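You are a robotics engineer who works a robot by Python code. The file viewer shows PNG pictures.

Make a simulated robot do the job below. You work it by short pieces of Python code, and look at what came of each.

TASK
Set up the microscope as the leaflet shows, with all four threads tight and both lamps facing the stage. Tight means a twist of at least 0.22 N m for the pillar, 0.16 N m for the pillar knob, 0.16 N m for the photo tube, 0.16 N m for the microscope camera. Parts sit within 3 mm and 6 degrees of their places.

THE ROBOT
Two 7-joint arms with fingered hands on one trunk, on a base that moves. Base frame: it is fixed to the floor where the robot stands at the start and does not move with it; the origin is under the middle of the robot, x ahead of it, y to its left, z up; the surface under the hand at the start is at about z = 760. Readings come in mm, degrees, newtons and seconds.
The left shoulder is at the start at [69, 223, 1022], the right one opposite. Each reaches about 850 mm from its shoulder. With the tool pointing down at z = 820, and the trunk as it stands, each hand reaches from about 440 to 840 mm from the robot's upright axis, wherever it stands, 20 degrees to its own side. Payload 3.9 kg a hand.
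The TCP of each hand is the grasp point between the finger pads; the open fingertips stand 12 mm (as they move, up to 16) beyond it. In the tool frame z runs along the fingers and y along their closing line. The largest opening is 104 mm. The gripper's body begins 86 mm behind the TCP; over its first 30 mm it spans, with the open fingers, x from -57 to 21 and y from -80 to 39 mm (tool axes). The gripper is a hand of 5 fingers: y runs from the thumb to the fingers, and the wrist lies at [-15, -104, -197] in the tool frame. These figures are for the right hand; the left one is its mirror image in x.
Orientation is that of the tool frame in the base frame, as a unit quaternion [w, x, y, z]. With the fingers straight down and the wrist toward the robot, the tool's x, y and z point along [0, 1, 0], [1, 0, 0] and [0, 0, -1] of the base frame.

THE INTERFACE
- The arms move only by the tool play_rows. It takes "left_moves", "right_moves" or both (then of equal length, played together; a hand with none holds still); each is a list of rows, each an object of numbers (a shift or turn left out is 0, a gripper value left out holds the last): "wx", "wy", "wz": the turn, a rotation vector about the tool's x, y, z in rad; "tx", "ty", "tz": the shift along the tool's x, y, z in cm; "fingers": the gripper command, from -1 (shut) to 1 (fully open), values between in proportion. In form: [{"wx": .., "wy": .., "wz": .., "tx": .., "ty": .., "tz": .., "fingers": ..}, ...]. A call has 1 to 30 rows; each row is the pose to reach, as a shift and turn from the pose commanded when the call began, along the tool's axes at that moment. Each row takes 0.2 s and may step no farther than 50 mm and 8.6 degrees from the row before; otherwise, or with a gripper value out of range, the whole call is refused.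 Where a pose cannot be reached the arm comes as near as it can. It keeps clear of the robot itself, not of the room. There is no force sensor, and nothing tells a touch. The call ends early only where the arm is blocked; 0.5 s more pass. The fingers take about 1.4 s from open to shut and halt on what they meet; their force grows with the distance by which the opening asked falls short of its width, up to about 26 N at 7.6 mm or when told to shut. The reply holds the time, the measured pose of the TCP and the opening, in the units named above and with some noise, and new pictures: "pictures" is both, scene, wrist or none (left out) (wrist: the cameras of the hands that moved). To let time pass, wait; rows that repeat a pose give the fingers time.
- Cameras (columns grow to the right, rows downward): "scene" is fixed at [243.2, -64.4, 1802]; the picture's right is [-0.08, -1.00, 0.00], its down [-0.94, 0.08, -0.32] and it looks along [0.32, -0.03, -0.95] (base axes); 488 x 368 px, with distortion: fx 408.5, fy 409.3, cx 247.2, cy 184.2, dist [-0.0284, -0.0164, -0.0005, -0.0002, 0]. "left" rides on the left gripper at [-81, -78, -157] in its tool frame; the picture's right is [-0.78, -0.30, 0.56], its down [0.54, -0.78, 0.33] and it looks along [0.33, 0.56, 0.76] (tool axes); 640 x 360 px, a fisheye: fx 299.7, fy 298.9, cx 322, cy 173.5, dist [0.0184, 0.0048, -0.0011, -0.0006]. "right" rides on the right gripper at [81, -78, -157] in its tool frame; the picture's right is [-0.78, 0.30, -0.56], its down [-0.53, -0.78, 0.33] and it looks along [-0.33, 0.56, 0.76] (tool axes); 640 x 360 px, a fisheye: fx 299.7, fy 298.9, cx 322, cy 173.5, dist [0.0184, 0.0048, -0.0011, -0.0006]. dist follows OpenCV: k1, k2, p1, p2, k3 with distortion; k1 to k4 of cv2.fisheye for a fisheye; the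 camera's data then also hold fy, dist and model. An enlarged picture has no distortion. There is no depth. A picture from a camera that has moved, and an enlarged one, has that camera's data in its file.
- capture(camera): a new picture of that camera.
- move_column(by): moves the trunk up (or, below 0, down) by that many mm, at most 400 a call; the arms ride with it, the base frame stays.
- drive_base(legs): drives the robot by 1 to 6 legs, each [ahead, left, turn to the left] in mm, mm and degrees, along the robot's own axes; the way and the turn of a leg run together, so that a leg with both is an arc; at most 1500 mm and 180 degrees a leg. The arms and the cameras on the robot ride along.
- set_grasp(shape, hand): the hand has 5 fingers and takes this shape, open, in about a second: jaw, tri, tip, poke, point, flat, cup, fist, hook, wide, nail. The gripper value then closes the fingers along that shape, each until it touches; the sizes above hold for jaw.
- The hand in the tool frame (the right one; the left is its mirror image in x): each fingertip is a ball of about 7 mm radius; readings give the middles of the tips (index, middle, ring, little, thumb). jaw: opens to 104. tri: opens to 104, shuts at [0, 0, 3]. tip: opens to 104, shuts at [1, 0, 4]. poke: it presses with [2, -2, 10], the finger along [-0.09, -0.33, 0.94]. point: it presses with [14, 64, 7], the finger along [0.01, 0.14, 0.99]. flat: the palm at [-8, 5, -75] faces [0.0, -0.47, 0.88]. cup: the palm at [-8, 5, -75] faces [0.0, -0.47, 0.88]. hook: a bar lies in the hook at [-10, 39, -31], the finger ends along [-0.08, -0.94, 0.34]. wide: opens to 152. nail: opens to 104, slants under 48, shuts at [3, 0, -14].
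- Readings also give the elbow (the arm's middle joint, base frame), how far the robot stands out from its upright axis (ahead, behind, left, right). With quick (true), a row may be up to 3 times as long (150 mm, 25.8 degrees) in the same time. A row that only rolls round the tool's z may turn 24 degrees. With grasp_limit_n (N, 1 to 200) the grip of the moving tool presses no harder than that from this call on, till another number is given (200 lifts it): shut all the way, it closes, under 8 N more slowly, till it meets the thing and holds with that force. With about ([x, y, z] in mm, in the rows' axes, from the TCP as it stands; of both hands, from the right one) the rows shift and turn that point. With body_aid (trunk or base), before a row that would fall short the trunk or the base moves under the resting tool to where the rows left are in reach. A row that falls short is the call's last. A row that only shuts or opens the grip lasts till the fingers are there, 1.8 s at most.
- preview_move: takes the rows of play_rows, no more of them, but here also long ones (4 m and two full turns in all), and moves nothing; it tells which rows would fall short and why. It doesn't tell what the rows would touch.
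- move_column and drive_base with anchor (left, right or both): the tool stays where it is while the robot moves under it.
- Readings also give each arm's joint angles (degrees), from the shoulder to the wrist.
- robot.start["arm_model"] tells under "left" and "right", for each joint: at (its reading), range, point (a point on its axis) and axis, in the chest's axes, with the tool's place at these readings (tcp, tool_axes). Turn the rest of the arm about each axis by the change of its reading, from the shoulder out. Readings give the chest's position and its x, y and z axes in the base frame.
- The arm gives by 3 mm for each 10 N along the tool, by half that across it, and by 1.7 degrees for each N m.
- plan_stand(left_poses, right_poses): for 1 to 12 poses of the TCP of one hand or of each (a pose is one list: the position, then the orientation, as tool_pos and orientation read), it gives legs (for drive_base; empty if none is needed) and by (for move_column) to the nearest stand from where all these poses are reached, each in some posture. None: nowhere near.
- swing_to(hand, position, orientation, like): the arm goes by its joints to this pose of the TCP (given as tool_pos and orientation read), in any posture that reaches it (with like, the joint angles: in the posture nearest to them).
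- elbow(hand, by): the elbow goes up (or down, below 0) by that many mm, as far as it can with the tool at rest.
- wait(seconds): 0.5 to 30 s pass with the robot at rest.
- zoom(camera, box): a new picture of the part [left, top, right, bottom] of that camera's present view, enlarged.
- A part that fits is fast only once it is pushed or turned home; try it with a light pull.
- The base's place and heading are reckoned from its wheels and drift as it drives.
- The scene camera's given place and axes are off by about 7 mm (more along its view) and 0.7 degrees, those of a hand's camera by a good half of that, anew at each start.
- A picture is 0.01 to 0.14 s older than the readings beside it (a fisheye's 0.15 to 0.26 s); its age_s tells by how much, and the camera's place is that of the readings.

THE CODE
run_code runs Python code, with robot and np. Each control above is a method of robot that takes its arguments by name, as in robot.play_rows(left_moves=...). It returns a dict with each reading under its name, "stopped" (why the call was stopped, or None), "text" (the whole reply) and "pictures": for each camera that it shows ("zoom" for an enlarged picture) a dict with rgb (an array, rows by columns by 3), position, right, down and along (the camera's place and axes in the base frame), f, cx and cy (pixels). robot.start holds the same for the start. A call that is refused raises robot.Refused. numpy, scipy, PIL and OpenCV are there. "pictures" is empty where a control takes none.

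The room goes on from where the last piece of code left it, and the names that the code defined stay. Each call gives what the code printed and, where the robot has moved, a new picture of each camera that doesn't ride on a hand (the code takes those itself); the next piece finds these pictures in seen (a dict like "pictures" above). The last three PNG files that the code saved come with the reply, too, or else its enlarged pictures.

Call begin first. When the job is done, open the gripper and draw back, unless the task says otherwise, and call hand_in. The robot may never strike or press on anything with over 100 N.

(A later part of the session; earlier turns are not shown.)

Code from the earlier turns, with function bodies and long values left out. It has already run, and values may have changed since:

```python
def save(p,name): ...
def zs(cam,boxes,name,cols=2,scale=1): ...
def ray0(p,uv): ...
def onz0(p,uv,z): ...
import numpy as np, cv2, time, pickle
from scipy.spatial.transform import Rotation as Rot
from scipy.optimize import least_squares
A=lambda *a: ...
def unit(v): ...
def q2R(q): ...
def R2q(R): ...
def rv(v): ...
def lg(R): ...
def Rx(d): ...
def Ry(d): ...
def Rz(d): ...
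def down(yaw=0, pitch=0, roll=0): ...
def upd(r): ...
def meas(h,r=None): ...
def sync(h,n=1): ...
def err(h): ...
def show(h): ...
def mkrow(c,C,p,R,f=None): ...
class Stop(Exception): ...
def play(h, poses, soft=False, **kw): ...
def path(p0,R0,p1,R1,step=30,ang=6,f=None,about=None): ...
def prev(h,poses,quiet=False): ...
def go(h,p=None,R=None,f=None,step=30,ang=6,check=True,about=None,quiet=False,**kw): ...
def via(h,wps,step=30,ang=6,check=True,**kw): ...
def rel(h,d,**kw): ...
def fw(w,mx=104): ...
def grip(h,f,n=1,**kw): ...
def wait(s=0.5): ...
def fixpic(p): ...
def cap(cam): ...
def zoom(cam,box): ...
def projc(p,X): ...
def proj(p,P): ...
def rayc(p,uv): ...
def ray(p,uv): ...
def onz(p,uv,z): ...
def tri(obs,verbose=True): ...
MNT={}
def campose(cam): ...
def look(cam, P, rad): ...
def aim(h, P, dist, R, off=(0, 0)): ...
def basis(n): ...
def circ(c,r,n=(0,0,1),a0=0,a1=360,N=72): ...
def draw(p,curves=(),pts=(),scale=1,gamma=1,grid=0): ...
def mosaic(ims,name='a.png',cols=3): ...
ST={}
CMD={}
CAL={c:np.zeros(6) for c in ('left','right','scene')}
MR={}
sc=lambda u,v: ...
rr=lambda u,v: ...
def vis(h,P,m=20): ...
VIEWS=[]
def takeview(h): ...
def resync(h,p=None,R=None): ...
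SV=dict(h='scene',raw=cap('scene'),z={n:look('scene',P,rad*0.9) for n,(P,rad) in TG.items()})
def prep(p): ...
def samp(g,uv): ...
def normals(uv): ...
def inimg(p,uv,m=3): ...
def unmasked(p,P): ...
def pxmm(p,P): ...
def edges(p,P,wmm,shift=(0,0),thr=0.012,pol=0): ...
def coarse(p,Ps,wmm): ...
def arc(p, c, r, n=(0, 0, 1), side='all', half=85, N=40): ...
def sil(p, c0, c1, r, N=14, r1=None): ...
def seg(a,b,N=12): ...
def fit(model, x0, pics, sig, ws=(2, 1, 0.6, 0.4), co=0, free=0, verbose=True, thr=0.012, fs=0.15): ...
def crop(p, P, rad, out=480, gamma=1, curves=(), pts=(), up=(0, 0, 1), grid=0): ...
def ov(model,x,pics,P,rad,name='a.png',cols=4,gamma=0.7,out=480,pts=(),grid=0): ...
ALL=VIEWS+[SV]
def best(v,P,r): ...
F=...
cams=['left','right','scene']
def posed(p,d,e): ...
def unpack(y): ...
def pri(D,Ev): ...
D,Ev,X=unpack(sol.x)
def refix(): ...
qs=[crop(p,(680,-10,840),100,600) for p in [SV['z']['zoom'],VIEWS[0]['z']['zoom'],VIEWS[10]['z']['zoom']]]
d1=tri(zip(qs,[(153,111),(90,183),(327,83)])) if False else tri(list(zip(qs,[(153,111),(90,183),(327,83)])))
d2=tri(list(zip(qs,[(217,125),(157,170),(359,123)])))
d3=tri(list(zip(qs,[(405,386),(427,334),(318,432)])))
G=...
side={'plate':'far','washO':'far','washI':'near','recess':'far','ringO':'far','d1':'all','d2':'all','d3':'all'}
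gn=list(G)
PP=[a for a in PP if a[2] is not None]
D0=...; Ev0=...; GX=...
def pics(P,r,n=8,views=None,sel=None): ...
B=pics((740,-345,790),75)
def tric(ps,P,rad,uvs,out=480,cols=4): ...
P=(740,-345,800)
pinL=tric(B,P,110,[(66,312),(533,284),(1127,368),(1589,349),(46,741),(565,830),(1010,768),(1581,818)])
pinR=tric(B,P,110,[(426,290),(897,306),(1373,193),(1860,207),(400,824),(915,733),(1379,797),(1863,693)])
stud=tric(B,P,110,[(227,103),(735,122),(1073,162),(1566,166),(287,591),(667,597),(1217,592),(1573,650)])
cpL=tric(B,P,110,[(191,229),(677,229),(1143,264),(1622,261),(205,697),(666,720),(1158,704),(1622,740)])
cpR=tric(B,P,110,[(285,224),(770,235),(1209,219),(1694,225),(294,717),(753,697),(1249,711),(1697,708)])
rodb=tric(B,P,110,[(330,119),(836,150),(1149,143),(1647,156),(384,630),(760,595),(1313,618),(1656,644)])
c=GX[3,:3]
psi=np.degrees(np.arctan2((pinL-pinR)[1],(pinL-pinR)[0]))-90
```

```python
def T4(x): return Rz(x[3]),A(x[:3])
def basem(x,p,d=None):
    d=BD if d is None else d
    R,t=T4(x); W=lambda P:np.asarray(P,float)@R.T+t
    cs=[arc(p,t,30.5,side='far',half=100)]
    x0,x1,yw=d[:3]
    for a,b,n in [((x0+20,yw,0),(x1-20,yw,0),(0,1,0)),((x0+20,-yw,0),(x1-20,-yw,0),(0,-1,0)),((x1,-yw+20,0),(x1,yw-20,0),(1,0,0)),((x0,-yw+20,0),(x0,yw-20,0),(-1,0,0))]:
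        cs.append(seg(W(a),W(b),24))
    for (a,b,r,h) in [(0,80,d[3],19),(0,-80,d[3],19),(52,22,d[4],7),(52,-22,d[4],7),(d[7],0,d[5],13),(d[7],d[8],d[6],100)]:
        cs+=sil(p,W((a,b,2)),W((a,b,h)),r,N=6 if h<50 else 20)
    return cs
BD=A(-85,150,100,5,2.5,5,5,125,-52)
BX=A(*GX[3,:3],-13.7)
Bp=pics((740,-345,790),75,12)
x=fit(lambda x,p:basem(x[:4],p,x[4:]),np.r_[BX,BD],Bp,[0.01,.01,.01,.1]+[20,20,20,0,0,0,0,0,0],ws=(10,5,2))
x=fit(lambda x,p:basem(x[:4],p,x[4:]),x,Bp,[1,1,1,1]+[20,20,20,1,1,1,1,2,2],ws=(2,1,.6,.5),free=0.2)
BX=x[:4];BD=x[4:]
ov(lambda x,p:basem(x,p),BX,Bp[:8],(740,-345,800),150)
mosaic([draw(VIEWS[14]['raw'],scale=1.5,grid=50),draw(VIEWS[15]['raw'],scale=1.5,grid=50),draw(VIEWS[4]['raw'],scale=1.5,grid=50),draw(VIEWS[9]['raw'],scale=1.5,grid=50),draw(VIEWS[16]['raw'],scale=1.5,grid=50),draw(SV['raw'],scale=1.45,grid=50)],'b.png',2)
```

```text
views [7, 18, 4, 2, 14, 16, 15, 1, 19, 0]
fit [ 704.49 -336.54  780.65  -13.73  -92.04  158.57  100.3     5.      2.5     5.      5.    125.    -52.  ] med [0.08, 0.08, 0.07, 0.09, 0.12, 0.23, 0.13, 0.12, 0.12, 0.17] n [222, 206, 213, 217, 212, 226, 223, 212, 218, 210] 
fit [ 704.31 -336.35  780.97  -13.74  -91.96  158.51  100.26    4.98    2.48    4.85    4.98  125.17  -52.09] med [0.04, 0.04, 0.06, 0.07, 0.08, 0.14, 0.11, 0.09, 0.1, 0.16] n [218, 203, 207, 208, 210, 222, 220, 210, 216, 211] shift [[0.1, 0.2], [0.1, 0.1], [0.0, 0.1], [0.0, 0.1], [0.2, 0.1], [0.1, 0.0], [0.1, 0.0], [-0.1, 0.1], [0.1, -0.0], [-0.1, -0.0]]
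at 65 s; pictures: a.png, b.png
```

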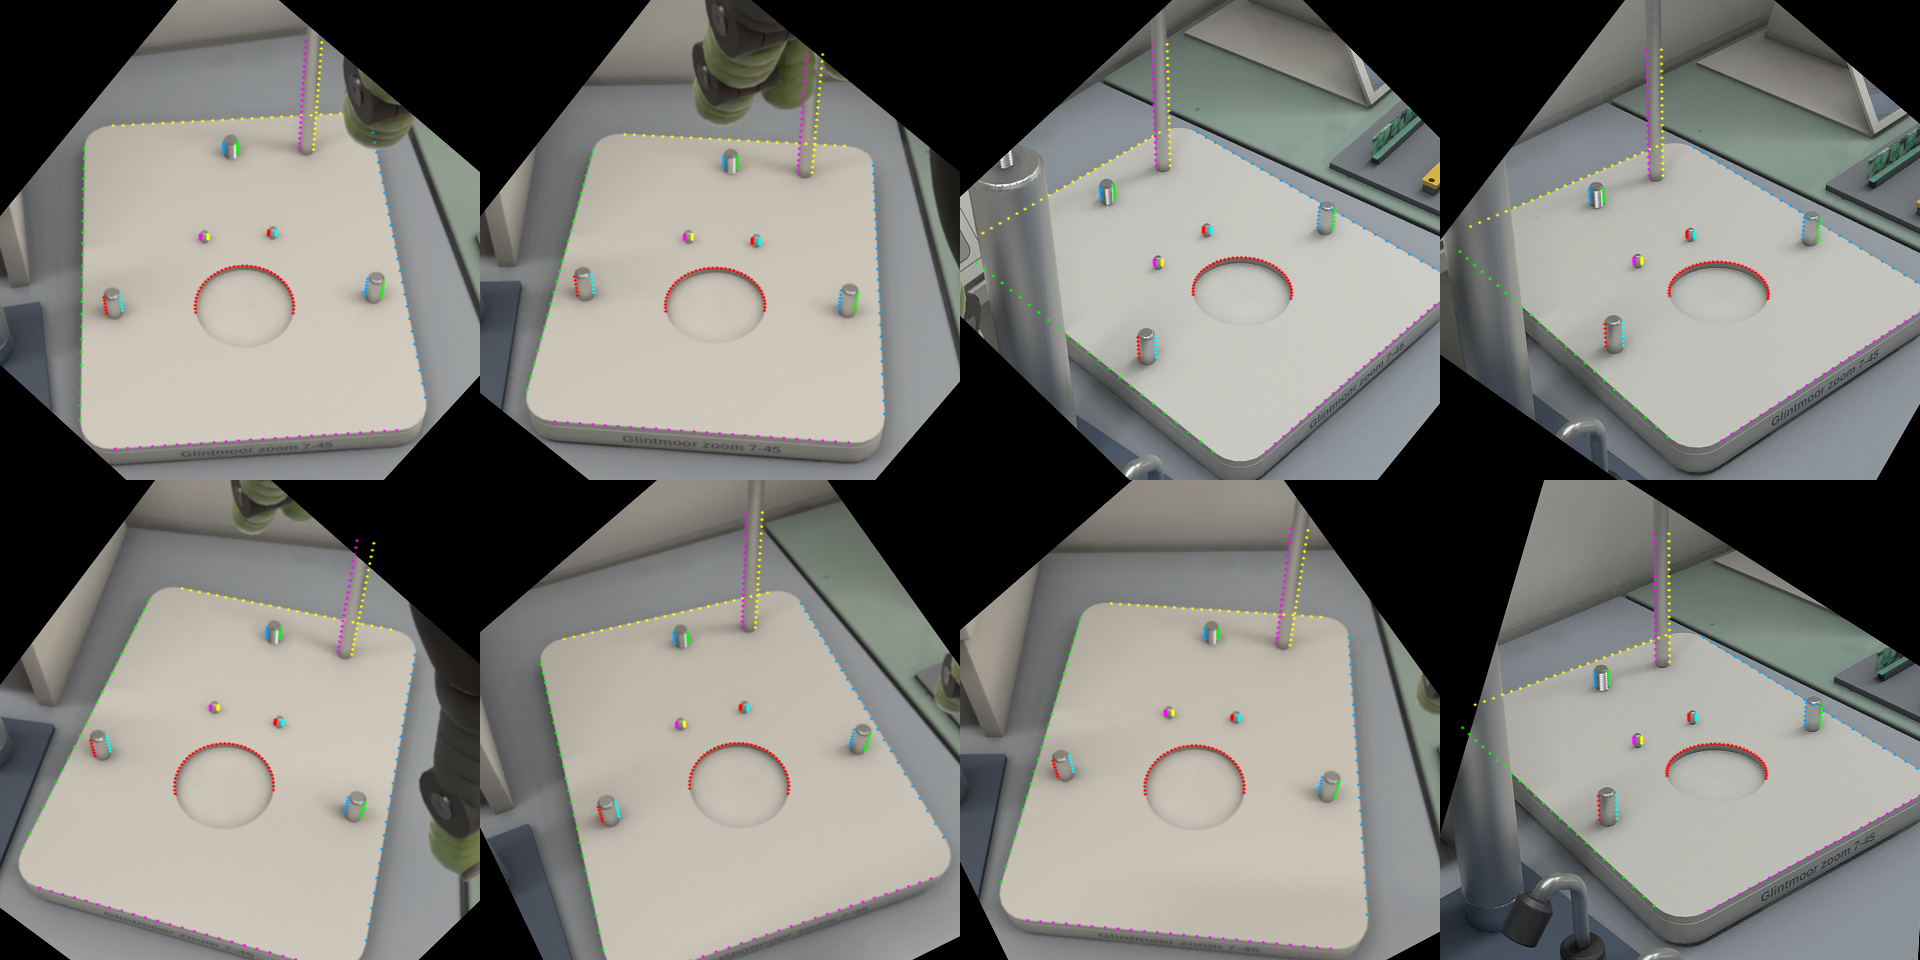

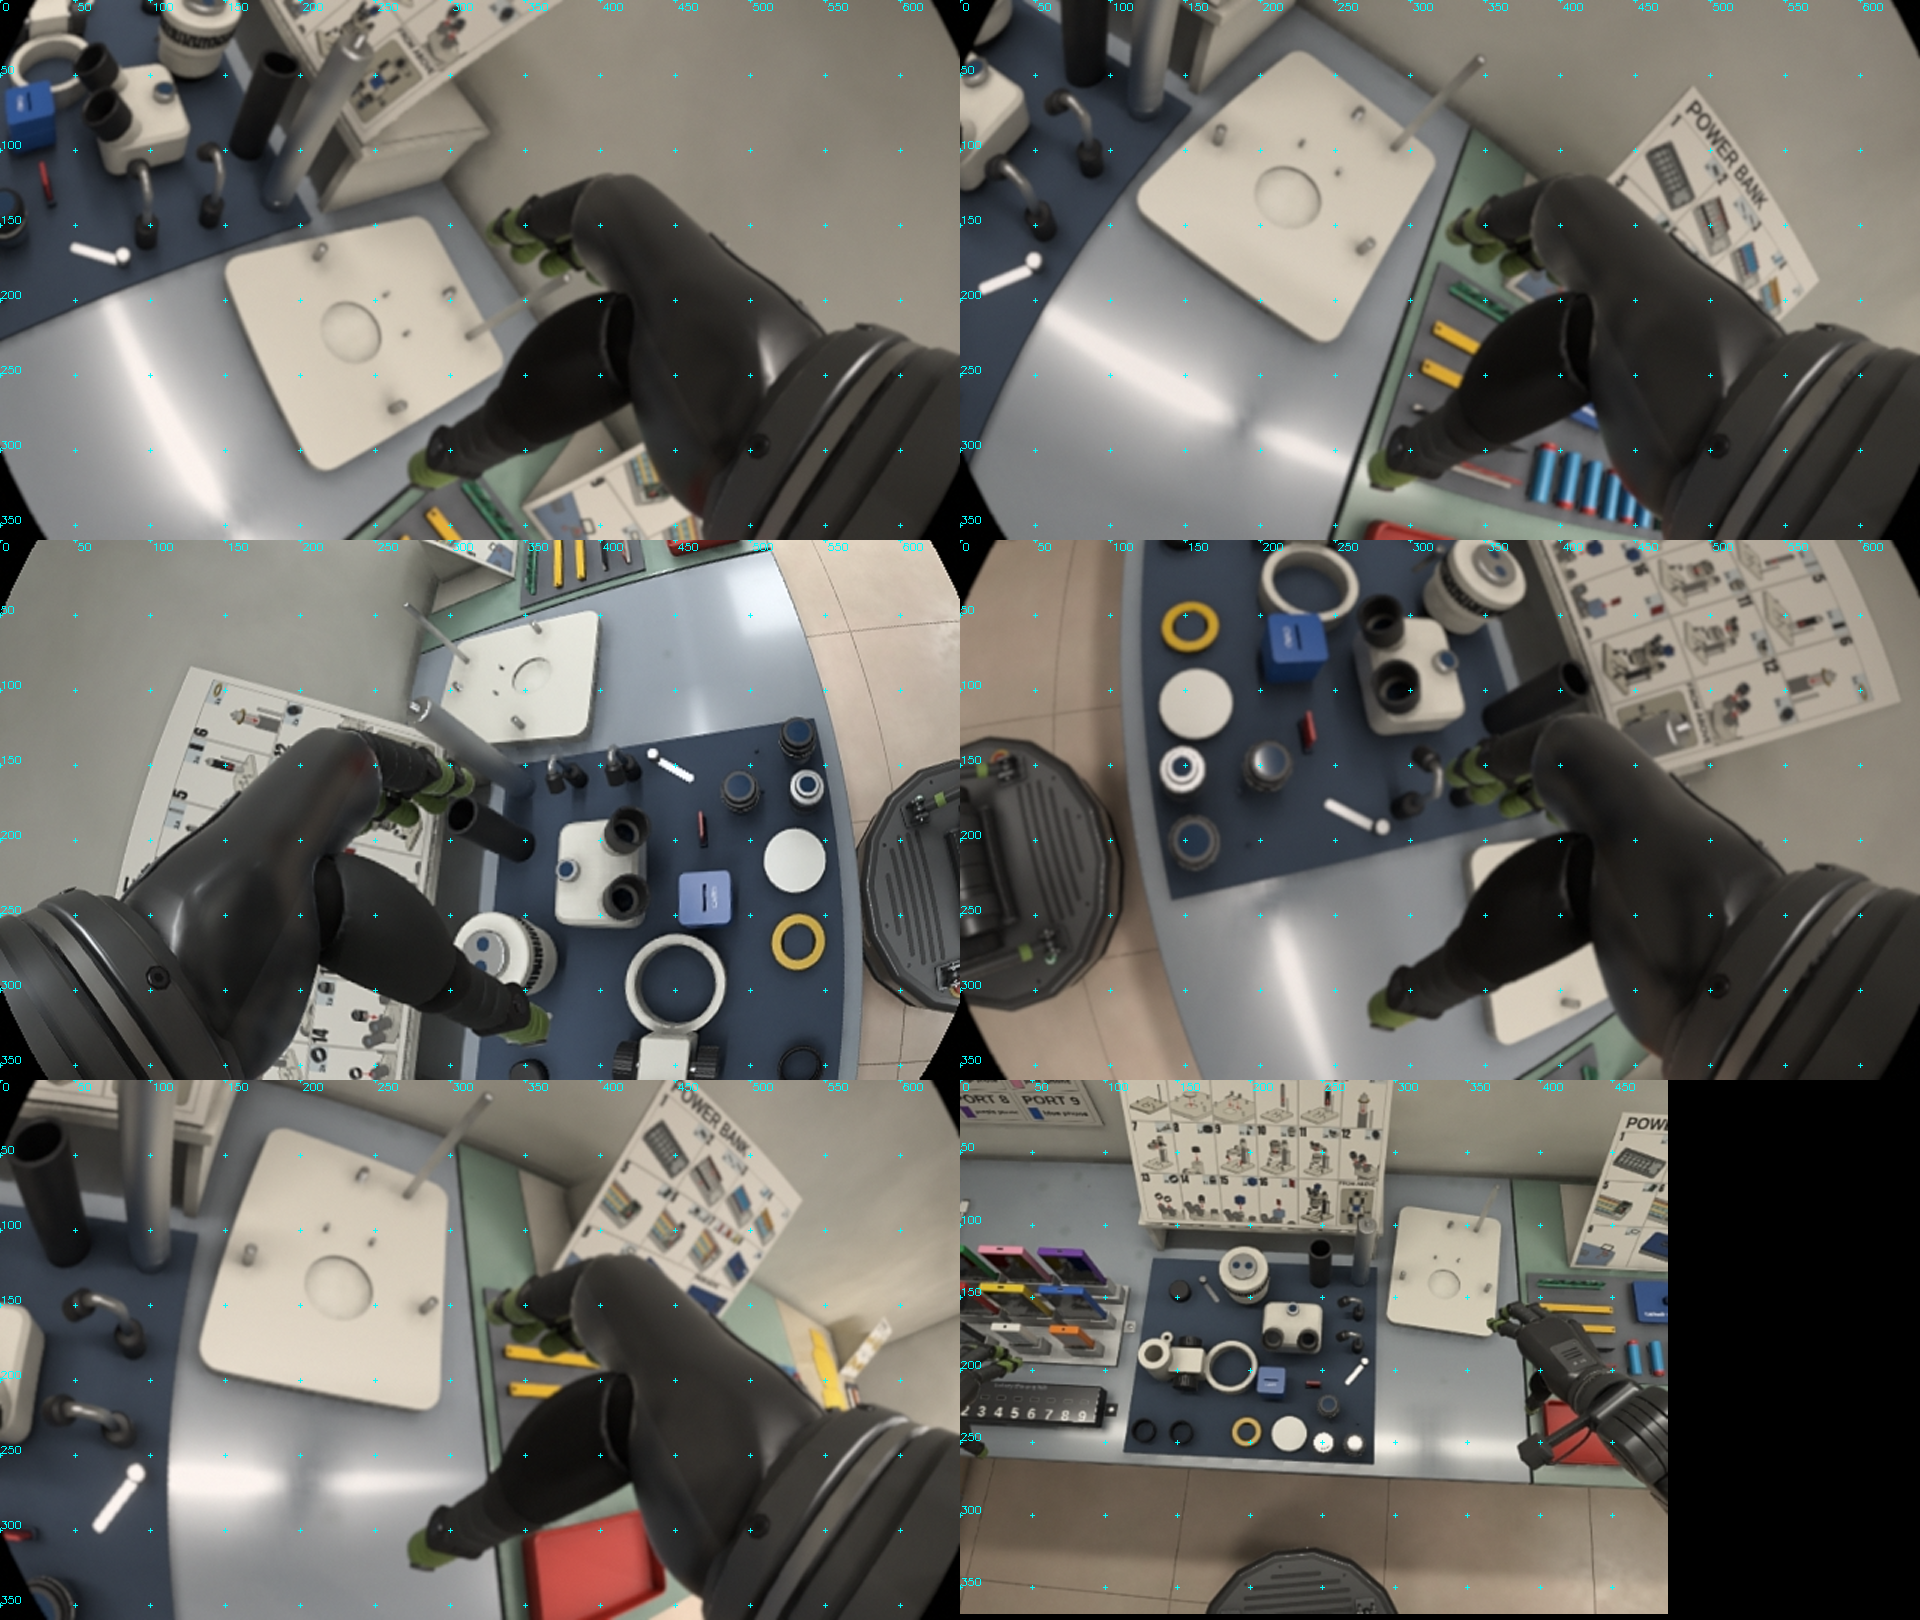

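```python
def U(i,u,v):
    k={14:(0,0),15:(960,0),4:(0,540),9:(960,540),16:(0,1080),19:(960,1080)}[i]; s=1.45 if i==19 else 1.5
    return (ALL[i]['raw'],(A(u-k[0],v-k[1])+.5)/s-.5)
print('leaf TR'); tri([U(4,191,667),U(9,1900,702)])
print('leaf BR ledge'); tri([U(14,352,148),U(16,216,1136),U(19,1383,1232)])
print('rod top'); tri([U(15,1481,60),U(16,488,1098),U(4,408,606)])
print('PB TL'); tri([U(15,1693,87),U(19,1624,1113)])
print('PB BL'); tri([U(14,523,507),U(19,1566,1266)])
S=SV['raw']
for uv in [(1000,1160),(1390,1175),(1510,1179),(1580,1184)]: print('wall',onz(*U(19,*uv),760))
for uv in [(970,1457),(1250,1470),(1530,1483)]: print('edge',onz(*U(19,*uv),760))
print('mat',[onz(*U(19,*uv),763).round(0) for uv in [(1124,1452),(1374,1464),(1377,1268),(1152,1259)]])
print('robot base front'); tri([U(19,1308,1548),U(9,1124,870)])
print('pillar top'); tri([U(14,357,37),U(4,414,707),U(19,1367,1222)])
AM=robot.start['arm_model']
def fk(h,J,chest=None):
    m=AM[h]; T=np.eye(4); pts=[]; axs=[]
    for k in range(7):
        a=A(m['axis'][k]); p=A(m['point'][k]); pts.append(T[:3,:3]@p+T[:3,3]); axs.append(T[:3,:3]@a)
        R=rv(unit(a)*np.radians(J[k]-m['at'][k])); M=np.eye(4); M[:3,:3]=R; M[:3,3]=p-R@p; T=T@M
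    P=T[:3,:3]@A(m['tcp'])+T[:3,3]; R=T[:3,:3]@A(m['tool_axes']).T
    c,C=chest if chest else (A(ST['r']['chest position']),A(ST['r']['chest axes']).T)
    return C@P+c,C@R,np.array(pts)@C.T+c,np.array(axs)@C.T
for h in ('left','right'):
    P,R,pts,axs=fk(h,ST['r'][h+'_joint angles']); print(P-meas(h)[0],np.degrees(lg(R@meas(h)[1].T)),pts[3],ST['r'][h+'_elbow'],pts[5])
```

```text
leaf TR
tri [ 923.2 -229.9 1134.5] miss [0.12, 0.12]
leaf BR ledge
tri [ 760.6 -216.3  881.4] miss [6.86, 3.95, 6.26]
rod top
tri [ 812.4 -416.9  927.8] miss [0.9, 0.51, 1.41]
PB TL
tri [ 876.5 -612.9 1024.2] miss [0.73, 0.73]
PB BL
tri [ 721.4 -580.4  780.8] miss [3.63, 3.63]
wall [1078.3126  550.3653  760.    ]
wall [ 968.9872 -267.9301  760.    ]
wall [ 940.0091 -515.518   760.    ]
wall [ 917.2199 -659.5143  760.    ]
edge [450.2359 542.8665 760.    ]
edge [389.789   47.5025 760.    ]
edge [ 327.2519 -434.7647  760.    ]
mat [array([438., 267., 763.]), array([ 382., -168.,  763.]), array([ 757., -216.,  763.]), array([813., 221., 763.])]
robot base front
tri [250.8 -44.5  26.7] miss [16.3, 16.3]
pillar top
tri [ 731.3 -177.   977. ] miss [1.46, 0.68, 1.98]
[-2.4611  1.9921 -0.4062] [-0.0141 -0.0495 -0.0014] [ 108.4478  537.822  1100.9964] [111.1, 534.0, 1104.6] [ 323.8074  392.8099 1257.2494]
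[-1.0795  2.107   1.6047] [ 0.0688 -0.0883 -0.0268] [  94.0344 -541.4645 1140.3697] [97.7, -543.5, 1140.1] [ 320.0166 -377.0789 1257.7301]
at 65 s; pictures: none, as the robot has not moved
```

```python
def chest_at(x,y,hd,lvl):
    cx,cz,pt={0:(32.3+1.3,1028,12),120:(-12,1156,3.1),230:(-20,1267,0)}[lvl]
    return A(x,y,0)+Rz(hd)@A(cx,0,cz),Rz(hd)@Ry(pt)
def ik(h,p,R,J0,chest=None,mg=3):
    lo,hi=A(AM[h]['range']).T; lo=lo+mg; hi=hi-mg; J=np.clip(A(J0),lo,hi); Jm=A(70,45,-45,95,55,-80,10)
    for it in range(40):
        P,Rr,pts,axs=fk(h,J,chest); e=np.r_[p-P,lg(R@Rr.T)*200]
        if np.linalg.norm(e)<0.5: return J,True
        Jc=np.vstack([np.cross(axs,P-pts).T,axs.T*200])*np.pi/180; fr=np.ones(7,bool)
        for _ in range(3):
            Jf=Jc*fr; d=Jf.T@np.linalg.solve(Jf@Jf.T+0.02*np.eye(6),e)
            bad=((J<=lo)&(d<0))|((J>=hi)&(d>0))
            if not bad.any(): break
            fr&=~bad
        J=np.clip(J+d*min(1,15/abs(d).max()),lo,hi)
    return J,False
def yawrange(h,p,chest=None,pitch=0,y0=None):
    s=1 if h=='right' else -1; out=[]
    for yaw in range(-90,121,15):
        ok=False
        for J0 in ([70,45,-45,95,55,-80,10-yaw*0.7],[100,40,-80,80,60,-80,10-yaw*0.7]):
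            J,ok=ik(h,A(p),down(s*yaw,pitch),J0,chest)
            if ok: break
        if ok: out.append(s*yaw)
    return (min(out),max(out),len(out)) if out else None
t=time.time()
for st in [(120,-100,0,120),(170,-100,-7,120),(170,-100,-7,230),(170,0,-15,120),(170,-200,-7,120)]:
    ch=chest_at(*st); print(st)
    print('  ',[ (n,yawrange('right',p,ch)) for n,p in [('pil',(826,-366,970)),('slv',(826,-366,1120)),('cam',(740,-345,1120)),('plate',(704,-336,790)),('near',(410,-140,800)),('cup',(468,228,775)),('carr',(585,140,810))]])
print(time.time()-t)
```

```text
(120, -100, 0, 120)
   [('pil', (-60, 45, 8)), ('slv', (-45, 30, 6)), ('cam', (-90, 75, 12)), ('plate', (-90, 90, 13)), ('near', (-45, 120, 12)), ('cup', None), ('carr', (15, 90, 6))]
(170, -100, -7, 120)
   [('pil', (-75, 45, 9)), ('slv', (-60, 45, 8)), ('cam', (-90, 90, 13)), ('plate', (-90, 120, 15)), ('near', (-30, 120, 11)), ('cup', None), ('carr', (45, 90, 4))]
(170, -100, -7, 230)
   [('pil', (-60, 45, 8)), ('slv', (-75, 45, 9)), ('cam', (-90, 90, 13)), ('plate', (-90, 75, 12)), ('near', (-45, 120, 12)), ('cup', None), ('carr', None)]
(170, 0, -15, 120)
   [('pil', (-60, 15, 6)), ('slv', (-45, 0, 4)), ('cam', (-90, 60, 11)), ('plate', (-90, 75, 12)), ('near', (-45, 120, 8)), ('cup', (45, 90, 4)), ('carr', (0, 105, 8))]
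(170, -200, -7, 120)
   [('pil', (-60, 60, 9)), ('slv', (-60, 45, 8)), ('cam', (-90, 90, 13)), ('plate', (-90, 120, 15)), ('near', (-30, 120, 11)), ('cup', None), ('carr', None)]
13.642343282699585
at 65 s; pictures: none, as the robot has not moved
```

```python
K1=pics((530,-165,770),25,4); K2=pics((715,105,770),25,4); L1=pics((590,-140,790),30,4); L2=pics((655,-145,790),30,4)
ims=[]
for K,P in [(K1,(530,-165,770)),(K2,(715,105,770)),(L1,(590,-140,790)),(L2,(655,-145,790))]:
    ims+=[draw(crop(p,P,50),gamma=0.6,grid=50) for p in K]+[np.zeros((480,480,3),np.uint8)]*(4-len(K))
mosaic(ims,cols=4)
```

```text
views [9, 0, 3, 7]
views [11, 9, 12, 8]
views [7, 0, 5, 11]
views []
at 65 s; pictures: a.png
```

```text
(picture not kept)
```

```python
lib3=r'''
# obstacles in the start frame: ('cyl',x,y,r,ztop) or ('box',centre,R,half)
def sdf(P,skip=()):
    P=(np.asarray(P,float)-ST['W'][1])@ST['W'][0]; best=np.full(len(P),1e3); who=np.full(len(P),'',object)
    for n,o in OB.items():
        if n in skip: continue
        if o[0]=='cyl':
            a=np.hypot(P[:,0]-o[1],P[:,1]-o[2])-o[3]; b=P[:,2]-o[4]
            if len(o)>5: b=np.maximum(b,o[5]-P[:,2])
            d=np.hypot(np.maximum(a,0),np.maximum(b,0))+np.minimum(np.maximum(a,b),0)
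        else:
            q=abs((P-o[1])@o[2])-o[3]; d=np.linalg.norm(np.maximum(q,0),axis=1)+np.minimum(q.max(1),0)
        m=d<best; best[m]=d[m]; who[m]=n
    return best,who
def Wp(P): return np.asarray(P,float)@ST['W'][0].T+ST['W'][1]
def Wyaw(): return np.degrees(lg(ST['W'][0])[2])
def handS(h,w=104):
    g=w/2+7; S=[]
    for x,z,kx in ((6,3,8),(-11,4,-11),(-28,0,-29),(-43,-15,-46)):
        k=A(kx,18,-92); t=A(x,g,z); m=A((x+kx)/2,max(38,g*0.75+12),-50+z*0.4)
        for a in np.linspace(0,1,5): S.append([*(t+(m-t)*a),7.5+3*a])
        for a in (0.33,0.66,1): S.append([*(m+(k-m)*a),12])
    t=A(0,-g,2); m=A(2,-max(38,g*0.55+24),-55); k=A(0,-52,-110)
    for a in np.linspace(0,1,5): S.append([*(t+(m-t)*a),8+5*a])
    for a in (0.33,0.66,1): S.append([*(m+(k-m)*a),16])
    for a in np.linspace(0,1,4):
        for x in (0,-36): S.append([x,5-55*a,-100-45*a,24])
    S+=[[-15,-70,-150,42],[-15,-104,-197,52],[86,-86,-168,27],[45,-80,-165,14]]
    S=np.array(S,float)
    if h=='left': S[:,0]*=-1
    return S
def clear(h,p,R,w=104,skip=(),J=None,chest=None):
    S=handS(h,w); P=S[:,:3]@R.T+p; r=S[:,3]
    if J is not None:
        pts=fk(h,J,chest)[2]; a=np.linspace(0,1,6)[:,None]
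        P=np.vstack([P,pts[3]+(pts[5]-pts[3])*a,pts[1]+(pts[3]-pts[1])*a]); r=np.r_[r,[55]*6,[65]*6]
    d,who=sdf(P,skip); d=d-r; k=d.argmin(); return round(float(d[k]),1),who[k],int(k)
def armS(h,p,R,J,w=104):
    S=handS(h,w); pts=fk(h,J)[2]; a=np.linspace(0,1,6)[:,None]
    return np.vstack([S[:,:3]@R.T+p,pts[3]+(pts[5]-pts[3])*a]),np.r_[S[:,3],[55]*6]
def chk(h,poses,w=104,skip=(),quiet=False):
    J=A(ST['r'][h+'_joint angles']); worst=(1e3,)
    for i,x in enumerate(poses):
        J,ok=ik(h,x[0],x[1],J,mg=0); c=clear(h,x[0],x[1],w,skip,J)
        if c[0]<worst[0]: worst=c+(i,len(poses))
    if not quiet: print('clearance',worst)
    return worst
def sgo(h,wps,w=None,skip=(),minc=5,step=35,ang=7,**kw):
    c,C=CMD[h]; ps=[]
    for x in wps:
        p=c if x[0] is None else A(x[0]); R=C if x[1] is None else x[1]; ps+=path(c,C,p,R,step,ang); c,C=p,R
    wv=chk(h,ps,ST['r'][h+'_gripper_width'] if w is None else w,skip)
    if wv[0]<minc: raise Stop('clearance')
    if not prev(h,ps): raise Stop('preview')
    r=play(h,ps,**kw); show(h); return r
def findobs(h,P,az,el,dist,other=None,w=104,minc=25,verbose=True):
    # the camera looks along azimuth az, el degrees below the horizon
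    d=Rz(az)@Ry(el)@A(1,0,0); o=A(P)-d*dist; out=[]; s=1 if h=='left' else -1
    oh='right' if h=='left' else 'left'
    if other is None: other=[(CMD[oh][0],CMD[oh][1])]
    OS=[]
    for (p,R) in other:
        J,_=ik(oh,p,R,ST['r'][oh+'_joint angles'],mg=0); OS.append(armS(oh,p,R,J))
    OP=np.vstack([a[0] for a in OS]); Or=np.concatenate([a[1] for a in OS])
    for uv in [(110,30),(110,-60),(170,60),(170,-40),(50,-90),(140,110)]:
        dt=MR[h]@rayc(ST['fish'],A(322+s*uv[0],173+uv[1]))
        R0=Rot.align_vectors([d],[dt])[0].as_matrix()
        for roll in range(0,360,15):
            R=rv(d*np.radians(roll))@R0; p=o-R@MNT[h]
            ang=np.degrees(np.linalg.norm(lg(R@down(az-10*s*0,35).T)))
            if ang>80: continue
            if clear(h,p,R,w)[0]<minc: continue
            J,ok=ik(h,p,R,ST['r'][h+'_joint angles'],mg=6)
            if not ok: continue
            c=clear(h,p,R,w,J=J); Q,r=armS(h,p,R,J,w); dd=(np.linalg.norm(Q[:,None]-OP[None],axis=2)-r[:,None]-Or[None]).min()
            if c[0]<minc or dd<20: continue
            out.append((np.hypot(*uv)/10+ang/10-min(c[0],80)/10-min(dd,80)/10+abs(J-A(70,35,-45,90,55,-70,10)).max()/15,p,R,c,round(dd),J.round(),uv))
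    out.sort(key=lambda a:a[0])
    if not out: print('no observer pose'); return None
    b=out[0]
    if verbose: print('obs',b[1].round(),b[3:],len(out))
    return b[1],b[2]
def truepose(h,p):
    # blend of the reading and the camera's place
    R2=p['R']@MR[h].T; p2=p['o']-R2@MNT[h]; p1,R1=meas(h)
    return (p1+p2)/2, rv(lg(R1@R2.T)*0.25)@R2
'''
open('lib3.py','w').write(lib3); exec(lib3)
ST['W']=(np.eye(3),np.zeros(3))
TY=Rz(-7.3)
def tb(x,y,z): return A(x,y,z)
OB={'table':('box',A(390,47,710)+TY@A(400,0,0),TY,A(400,2000,53)),
 'wall':('box',A(969,-268,1200)+TY@A(100,0,0),TY,A(100,2000,1000)),
 'leaflet':('box',A(852,-222,1008)+TY@A(35,215,-18),TY@Ry(29.5),A(40,222,150)),
 'ledge':('box',A(770,-216,822)+TY@A(90,215,0),TY,A(92,220,66)),
 'pbleaf':('box',A(799,-597,902)+TY@A(35,-160,-20),TY@Ry(32.5),A(42,165,150)),
 'phones':('box',A(660,520,840),TY,A(110,240,80)),'hub':('box',A(520,470,780),TY,A(45,190,25)),
 'stand':('box',BX[:3]+Rz(BX[3])@A(33,0,-10),Rz(BX[3]),A(127,102,10)),
 'rod':('cyl',813.4,-416.7,5,930),'pinL':('cyl',723.3,-258.6,5,803),'pinR':('cyl',685.3,-414,5,803),'stud':('cyl',825.9,-366,5,796),
 'cpL':('cyl',760.1,-327.4,2.5,790),'cpR':('cyl',749.6,-370.1,2.5,790),
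 'pillar':('cyl',731,-177,16,980),'sleeve':('cyl',738,-103,21,888),'zoom':('cyl',730,33.6,43,868),'knob':('cyl',727,161,19,784),
 'head':('box',A(629,-44,793),TY,A(43,53,32)),'tubes':('box',A(585,-38,830),TY,A(32,54,25)),
 'carrier':('box',A(581,140,790),TY,A(50,80,32)),'carrtop':('cyl',588,196,28,843),'ring':('cyl',572,71,47,791),
 'cam':('box',A(534,-2,790),TY,A(23,23,23)),'card':('box',A(521,-76,780),TY,A(4,14,18)),
 'eye1':('cyl',478,-99,19,810),'eye2':('cyl',409,-137,19,810),'tube':('cyl',416,-85,17,812),
 'lamp1':('box',A(591,-142,800),TY,A(11,28,36)),'lamp2':('box',A(655,-149,800),TY,A(11,28,36)),
 'clip1':('cyl',556,-177,6,778),'clip2':('cyl',740,117,6,778),
 'plate':('cyl',445,-25.4,30,777),'washer':('cyl',454.5,49,25,775),'cup1':('cyl',468,228,21,778),'cup2':('cyl',457,161,21,778)}
sgo('right',[((500,-200,1000),down(0,0))])
o=findobs('left',(500,-200,1030),-90,10,280)
```

```text
clearance (150.4, 'pillar', 0, 4, 5)
right pos [ 499.7 -199.9  999.3] err [-0.3  0.1 -0.7] rot [0.08 0.08 0.16] w 103.7 J [75.0, 48.8, -58.6, 115.2, 54.1, -91.2, 56.1]
obs [574. -76. 986.] ((87.2, 'tubes', 32), 52, array([ 68.,   5., -38.,  49., 103., -74., -63.]), (50, -90)) 55
at 68 s; pictures: scene
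```

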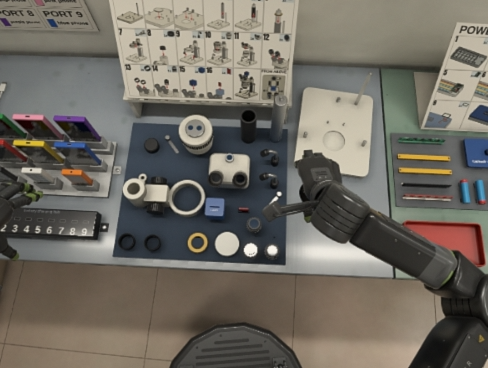

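```python
o=findobs('left',(500,-200,1030),-90,10,330)
sgo('left',[(o[0]+A(0,80,60),o[1]),o])
ims=[]; HP={}
def handpic(n):
    wait(0.5); p=look('left',(500,-200,1010),75); HP[n]=p; pp,R=meas('right'); tips=A(ST['r']['right_fingertips'])@R.T+pp
    ims.append(draw(crop(p,(500,-200,1020),75,480),[circ(t,7,unit(t-p['o']),N=16) for t in tips],pts=[pp],gamma=0.6))
raw=cap('left')
handpic('jaw104'); grip('right',fw(60)); handpic('jaw60'); grip('right',fw(30)); handpic('jaw30')
upd(robot.set_grasp(shape='tri',hand='right')); grip('right',fw(60)); handpic('tri60'); grip('right',fw(12)); handpic('tri12')
upd(robot.set_grasp(shape='tip',hand='right')); grip('right',fw(12)); handpic('tip12')
upd(robot.set_grasp(shape='nail',hand='right')); grip('right',fw(60)); handpic('nail60'); grip('right',fw(12)); handpic('nail12')
mosaic(ims,cols=4); mosaic([draw(raw,scale=1.5)],'b.png')
```

```text
obs [574. -27. 994.] ((95.9, 'tubes', 32), 100, array([ 67.,  10., -36.,  53., 105., -77., -62.]), (50, -90)) 56
clearance (95.9, 'tubes', 32, 13, 14)
left pos [573.9 -29.  994. ] err [ 0.3 -2.  -0.3] rot [ 0.01 -0.08 -0.04] w 103.8 J [65.5, 9.4, -32.7, 54.8, 101.7, -78.8, -61.0]
right width 59.8 tips [[6.0, 36.9, 4.4], [-11.5, 36.9, 4.3], [-26.9, 38.3, 0.1], [-41.8, 39.0, -10.2], [0.3, -36.6, 3.0]]
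right width 29.9 tips [[5.1, 20.0, 4.4], [-11.0, 22.0, 4.2], [-27.2, 23.3, -0.4], [-44.0, 26.2, -11.6], [-0.1, -21.1, 1.1]]
right width 60.2 tips [[9.6, 36.8, 3.7], [-8.8, 37.4, 3.9], [-24.7, -7.5, -55.0], [-36.3, -8.0, -60.9], [0.1, -38.0, 2.7]]
right width 12.1 tips [[8.6, 13.1, 4.1], [-9.2, 12.9, 3.0], [-24.7, -7.5, -55.0], [-36.3, -8.2, -62.3], [0.4, -14.4, 3.0]]
right width 12.6 tips [[0.8, 12.5, 3.9], [-9.0, -4.1, -46.8], [-24.7, -7.5, -55.0], [-36.0, -9.2, -61.7], [0.0, -14.0, 2.7]]
right width 60.2 tips [[0.1, 37.1, -5.6], [-9.0, -4.1, -46.8], [-24.7, -7.5, -55.0], [-36.2, -7.7, -62.8], [0.4, -37.8, -5.4]]
right width 12.4 tips [[3.6, 13.4, -14.3], [-9.0, -4.1, -46.8], [-24.7, -7.5, -55.0], [-36.2, -7.7, -62.8], [2.5, -13.7, -14.4]]
at 90 s; pictures: scene, a.png, b.png
```

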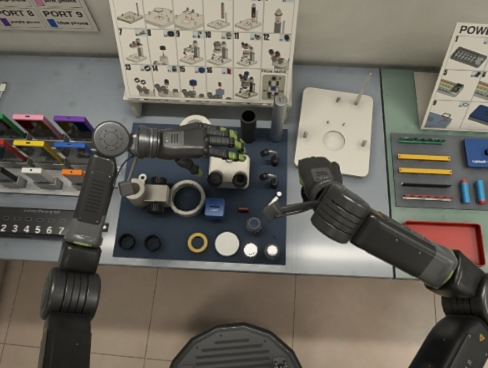

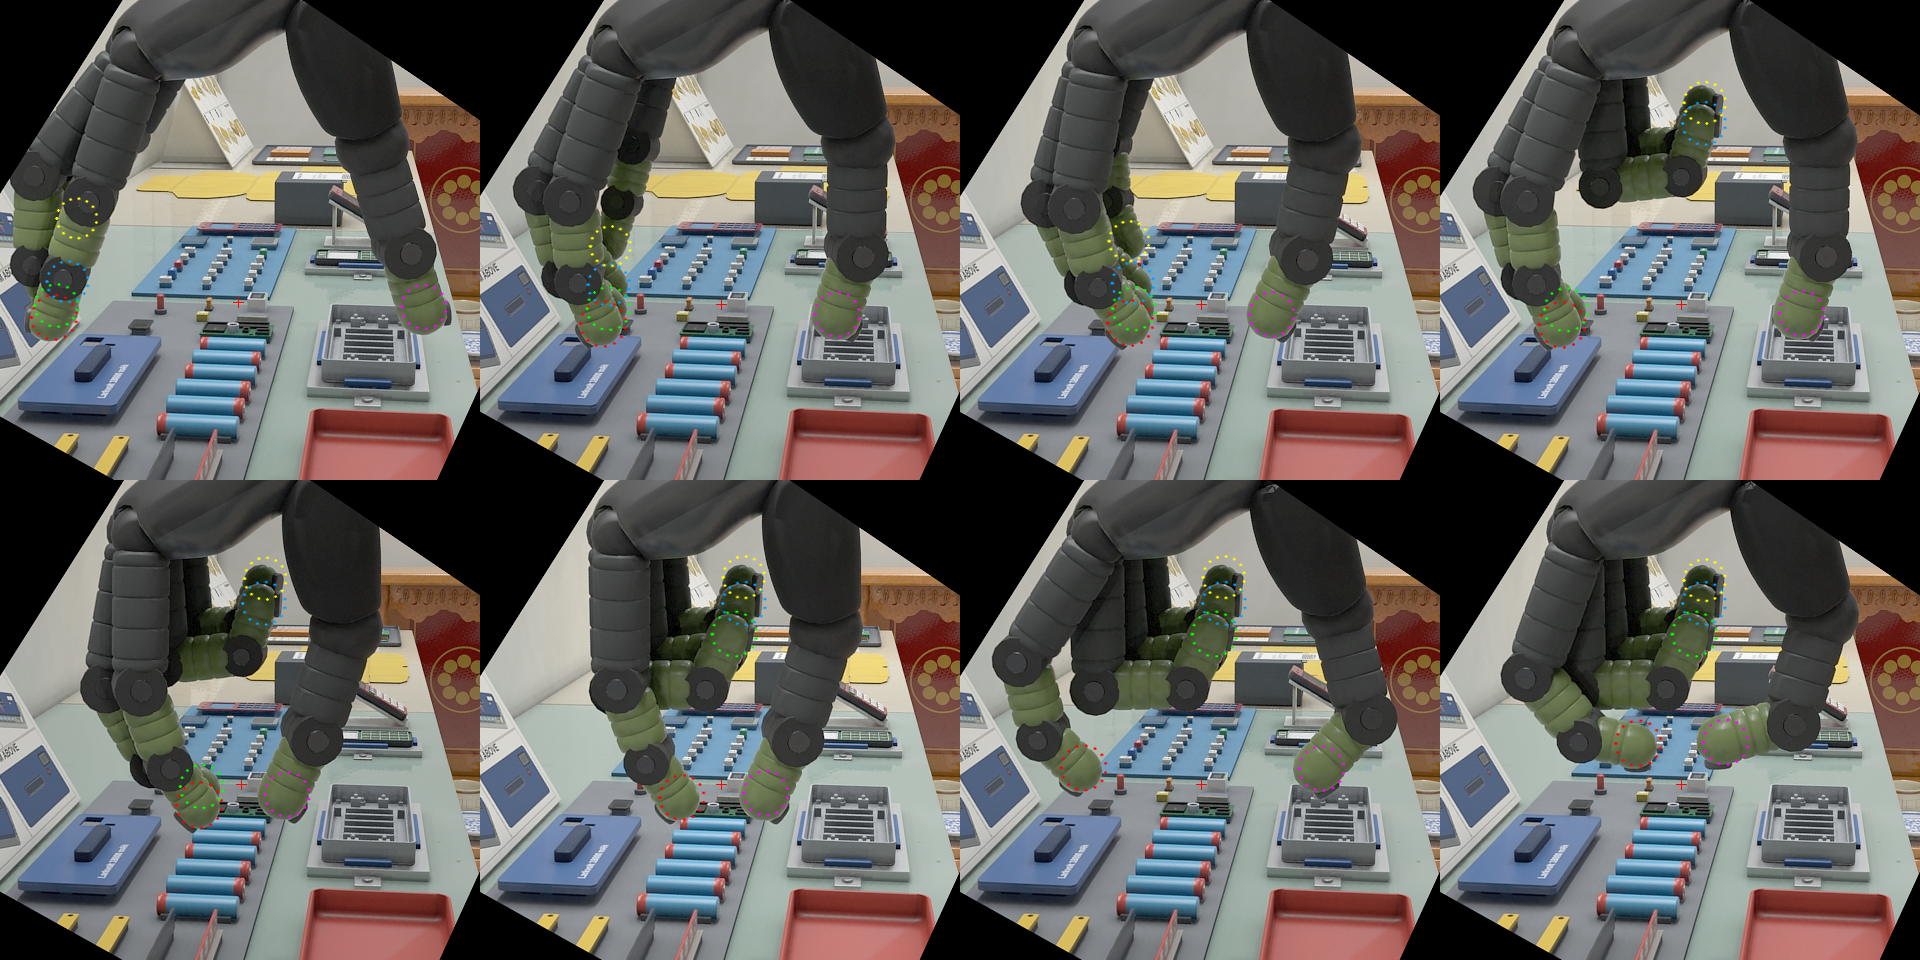

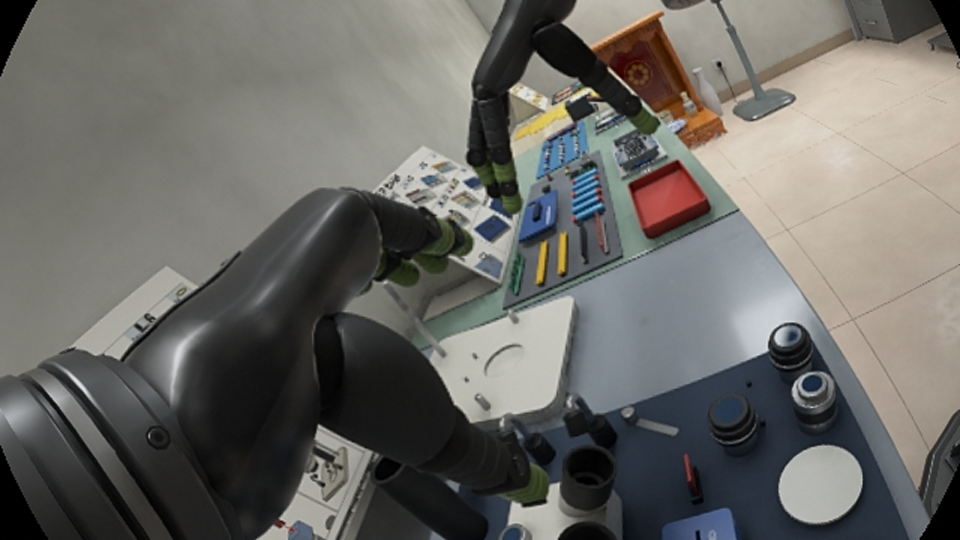

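```python
upd(robot.set_grasp(shape='tri',hand='right'))
sgo('right',[((480,-330,1020),down(10,0))])
o=findobs('left',(445,-40,785),-85,27,330,minc=20)
sgo('left',[(o[0]+A(0,0,80),o[1]),o],minc=15)
wait(0.5)
T1={'plate':((445,-25,775),40),'washer':((454,49,772),35),'tube':((416,-85,790),40),'eye2':((409,-137,790),40),'eye1':((478,-99,790),40),'card':((521,-76,780),35),'cam':((534,-2,790),45),'cup2':((457,161,772),35)}
Z1={n:look('left',P,r) for n,(P,r) in T1.items() if vis('left',P)}
mosaic([draw(crop(p,*T1[n]),gamma=0.6,grid=50) for n,p in Z1.items()],cols=4); print(list(Z1))
mosaic([cap('left')],'b.png')
```

```text
clearance (164.8, 'pillar', 0, 0, 4)
right pos [ 479.1 -330.7 1019.6] err [-0.9 -0.7 -0.4] rot [0.31 0.19 0.07] w 103.1 J [71.3, 70.9, -51.3, 112.6, 72.8, -76.4, 28.5]
obs [516.  88. 908.] ((74.9, 'carrtop', 32), 341, array([  39.,   34.,  -31.,   99.,   88.,  -68., -117.]), (50, -90)) 18
clearance (75.0, 'carrtop', 32, 13, 14)
left pos [518.5  87.4 908.2] err [ 2.4 -0.9  0.3] rot [-0.15  0.1  -0.16] w 103.8 J [39.5, 34.5, -31.6, 99.5, 88.5, -67.2, -117.1]
['plate', 'washer', 'tube', 'eye2', 'eye1', 'card', 'cam', 'cup2']
at 97 s; pictures: scene, a.png, b.png
```

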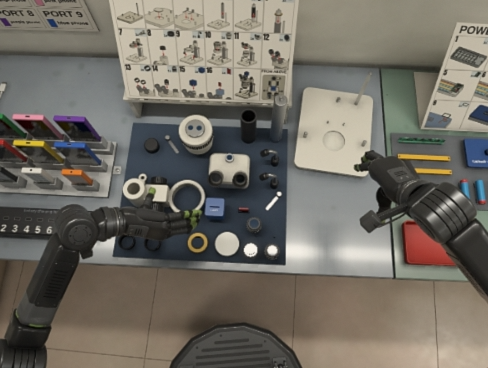

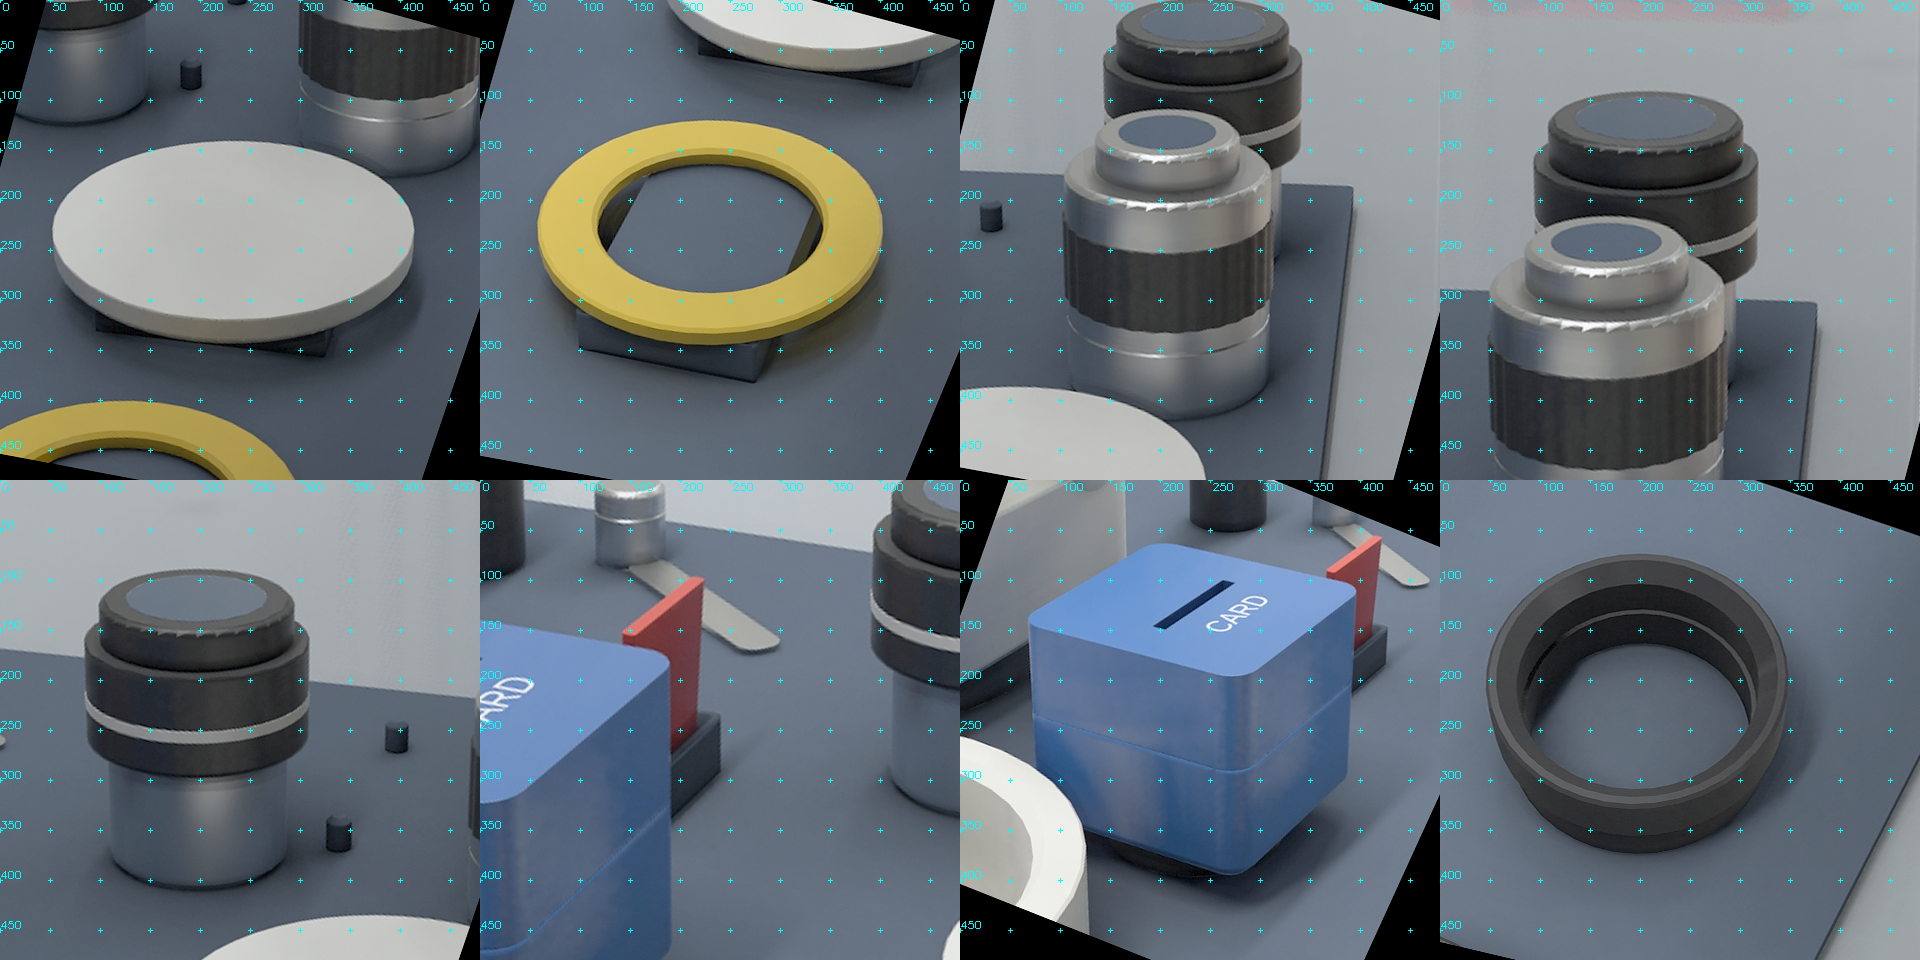

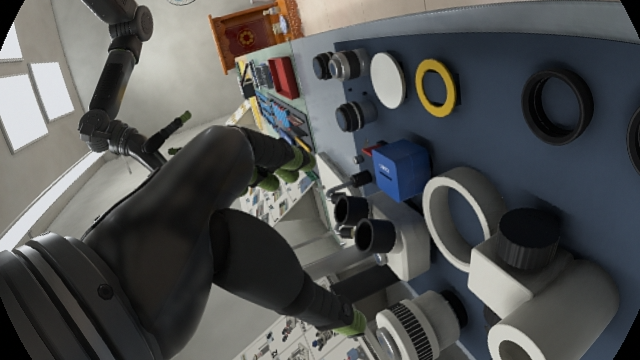

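```python
def oncyl(q,uv,xy,r,near=True):
    d=ray(q,uv); o=q['o']; a=d[:2]@d[:2]; b=(o[:2]-xy[:2])@d[:2]; c=(o[:2]-xy[:2])@(o[:2]-xy[:2])-r*r
    t=(-b+(-1 if near else 1)*np.sqrt(max(0,b*b-a*c)))/a; return o+d*t
# register the low view on plate and washer
def pw(x,p): return [arc(p,A(444.96,-25.42,776.8)+x,30.1,side='far'),arc(p,A(454.51,49.01,774.4)+x,25,side='far'),arc(p,A(454.51,49.01,774.3)+x,16.45,side='near')]
x=fit(pw,[0,0,0],[Z1['plate'],Z1['washer']],[2,2,2],ws=(2,1,.5))
for p in Z1.values(): p['o']=p['o']-x
def disc(P,r,n=7,extra=[],co=3,sel=None):
    ps=pics(P,r,n,sel=sel)+extra
    x=fit(lambda x,p:[arc(p,x[:3],x[3])],[*P,r],ps,[5,5,5,1],ws=(1.5,1,.5,.3),co=co); return x
e1=disc((481,-98,813),11.5,extra=[Z1['eye1']],co=4); e2=disc((412,-136,813),11.5,extra=[Z1['eye2']],co=4); pt=disc((419,-84,810),8,extra=[Z1['tube']],co=4)
ov(lambda x,p:[circ(e1[:3],e1[3]),circ(e2[:3],e2[3]),circ(pt[:3],pt[3])],None,pics((440,-105,810),40,8),(440,-105,800),70)
q=crop(Z1['plate'],*T1['plate']); print('plate',[oncyl(q,uv,A(444.96,-25.42),30)[2].round(1) for uv in [(234,320),(234,343)]])
q=crop(Z1['washer'],*T1['washer']); print('washer',[oncyl(q,uv,A(454.5,49),25)[2].round(1) for uv in [(231,331),(231,345)]])
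q=crop(Z1['eye1'],*T1['eye1']); print('eye',[oncyl(q,uv,e1,r)[2].round(1) for uv,r in [((197,156),16),((197,192),16),((197,205),18.5),((197,297),18.5),((197,410),15)]],'px/mm',pxmm(q,e1[:3]))
q=crop(Z1['tube'],*T1['tube']); print('tube',[oncyl(q,uv,pt,r)[2].round(1) for uv,r in [((208,160),12),((208,193),12),((208,208),17),((208,254),17),((208,333),17),((208,418),17)]],'px/mm',pxmm(q,pt[:3]))
```

```text
fit [ 1.05 -0.52  0.81] med [0.05, 0.06] n [72, 80] 
views [9, 13, 3, 4, 7, 2, 10]
fit [483.57 -97.21 810.88  11.43] med [0.11, 0.07, 0.1, 0.06, 0.2, 0.14, 0.1, 0.1] n [37, 40, 40, 40, 38, 39, 40, 37] 
views [9, 11, 3, 2, 4, 12, 7]
fit [ 413.15 -135.7   810.71   11.43] med [0.06, 0.16, 0.1, 0.09, 0.05, 0.11, 0.15, 0.2] n [40, 40, 40, 40, 40, 40, 35, 31] 
views [17, 9, 13, 11, 2, 3, 4]
fit [419.97 -83.32 808.81   7.85] med [0.06, 0.11, 0.09, 0.13, 0.07, 0.11, 0.09, 0.11] n [40, 40, 40, 40, 40, 40, 40, 40] 
views [9, 3, 4, 2, 0, 11, 7, 10]
plate [np.float64(777.8), np.float64(773.6)]
washer [np.float64(776.1), np.float64(773.6)]
eye [np.float64(810.9), np.float64(804.9), np.float64(803.7), np.float64(788.0), np.float64(766.2)] px/mm 6.138264918016652
tube [np.float64(809.5), np.float64(803.9), np.float64(803.4), np.float64(795.5), np.float64(781.7), np.float64(766.3)] px/mm 6.150827206728934
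at 97 s; pictures: a.png
```

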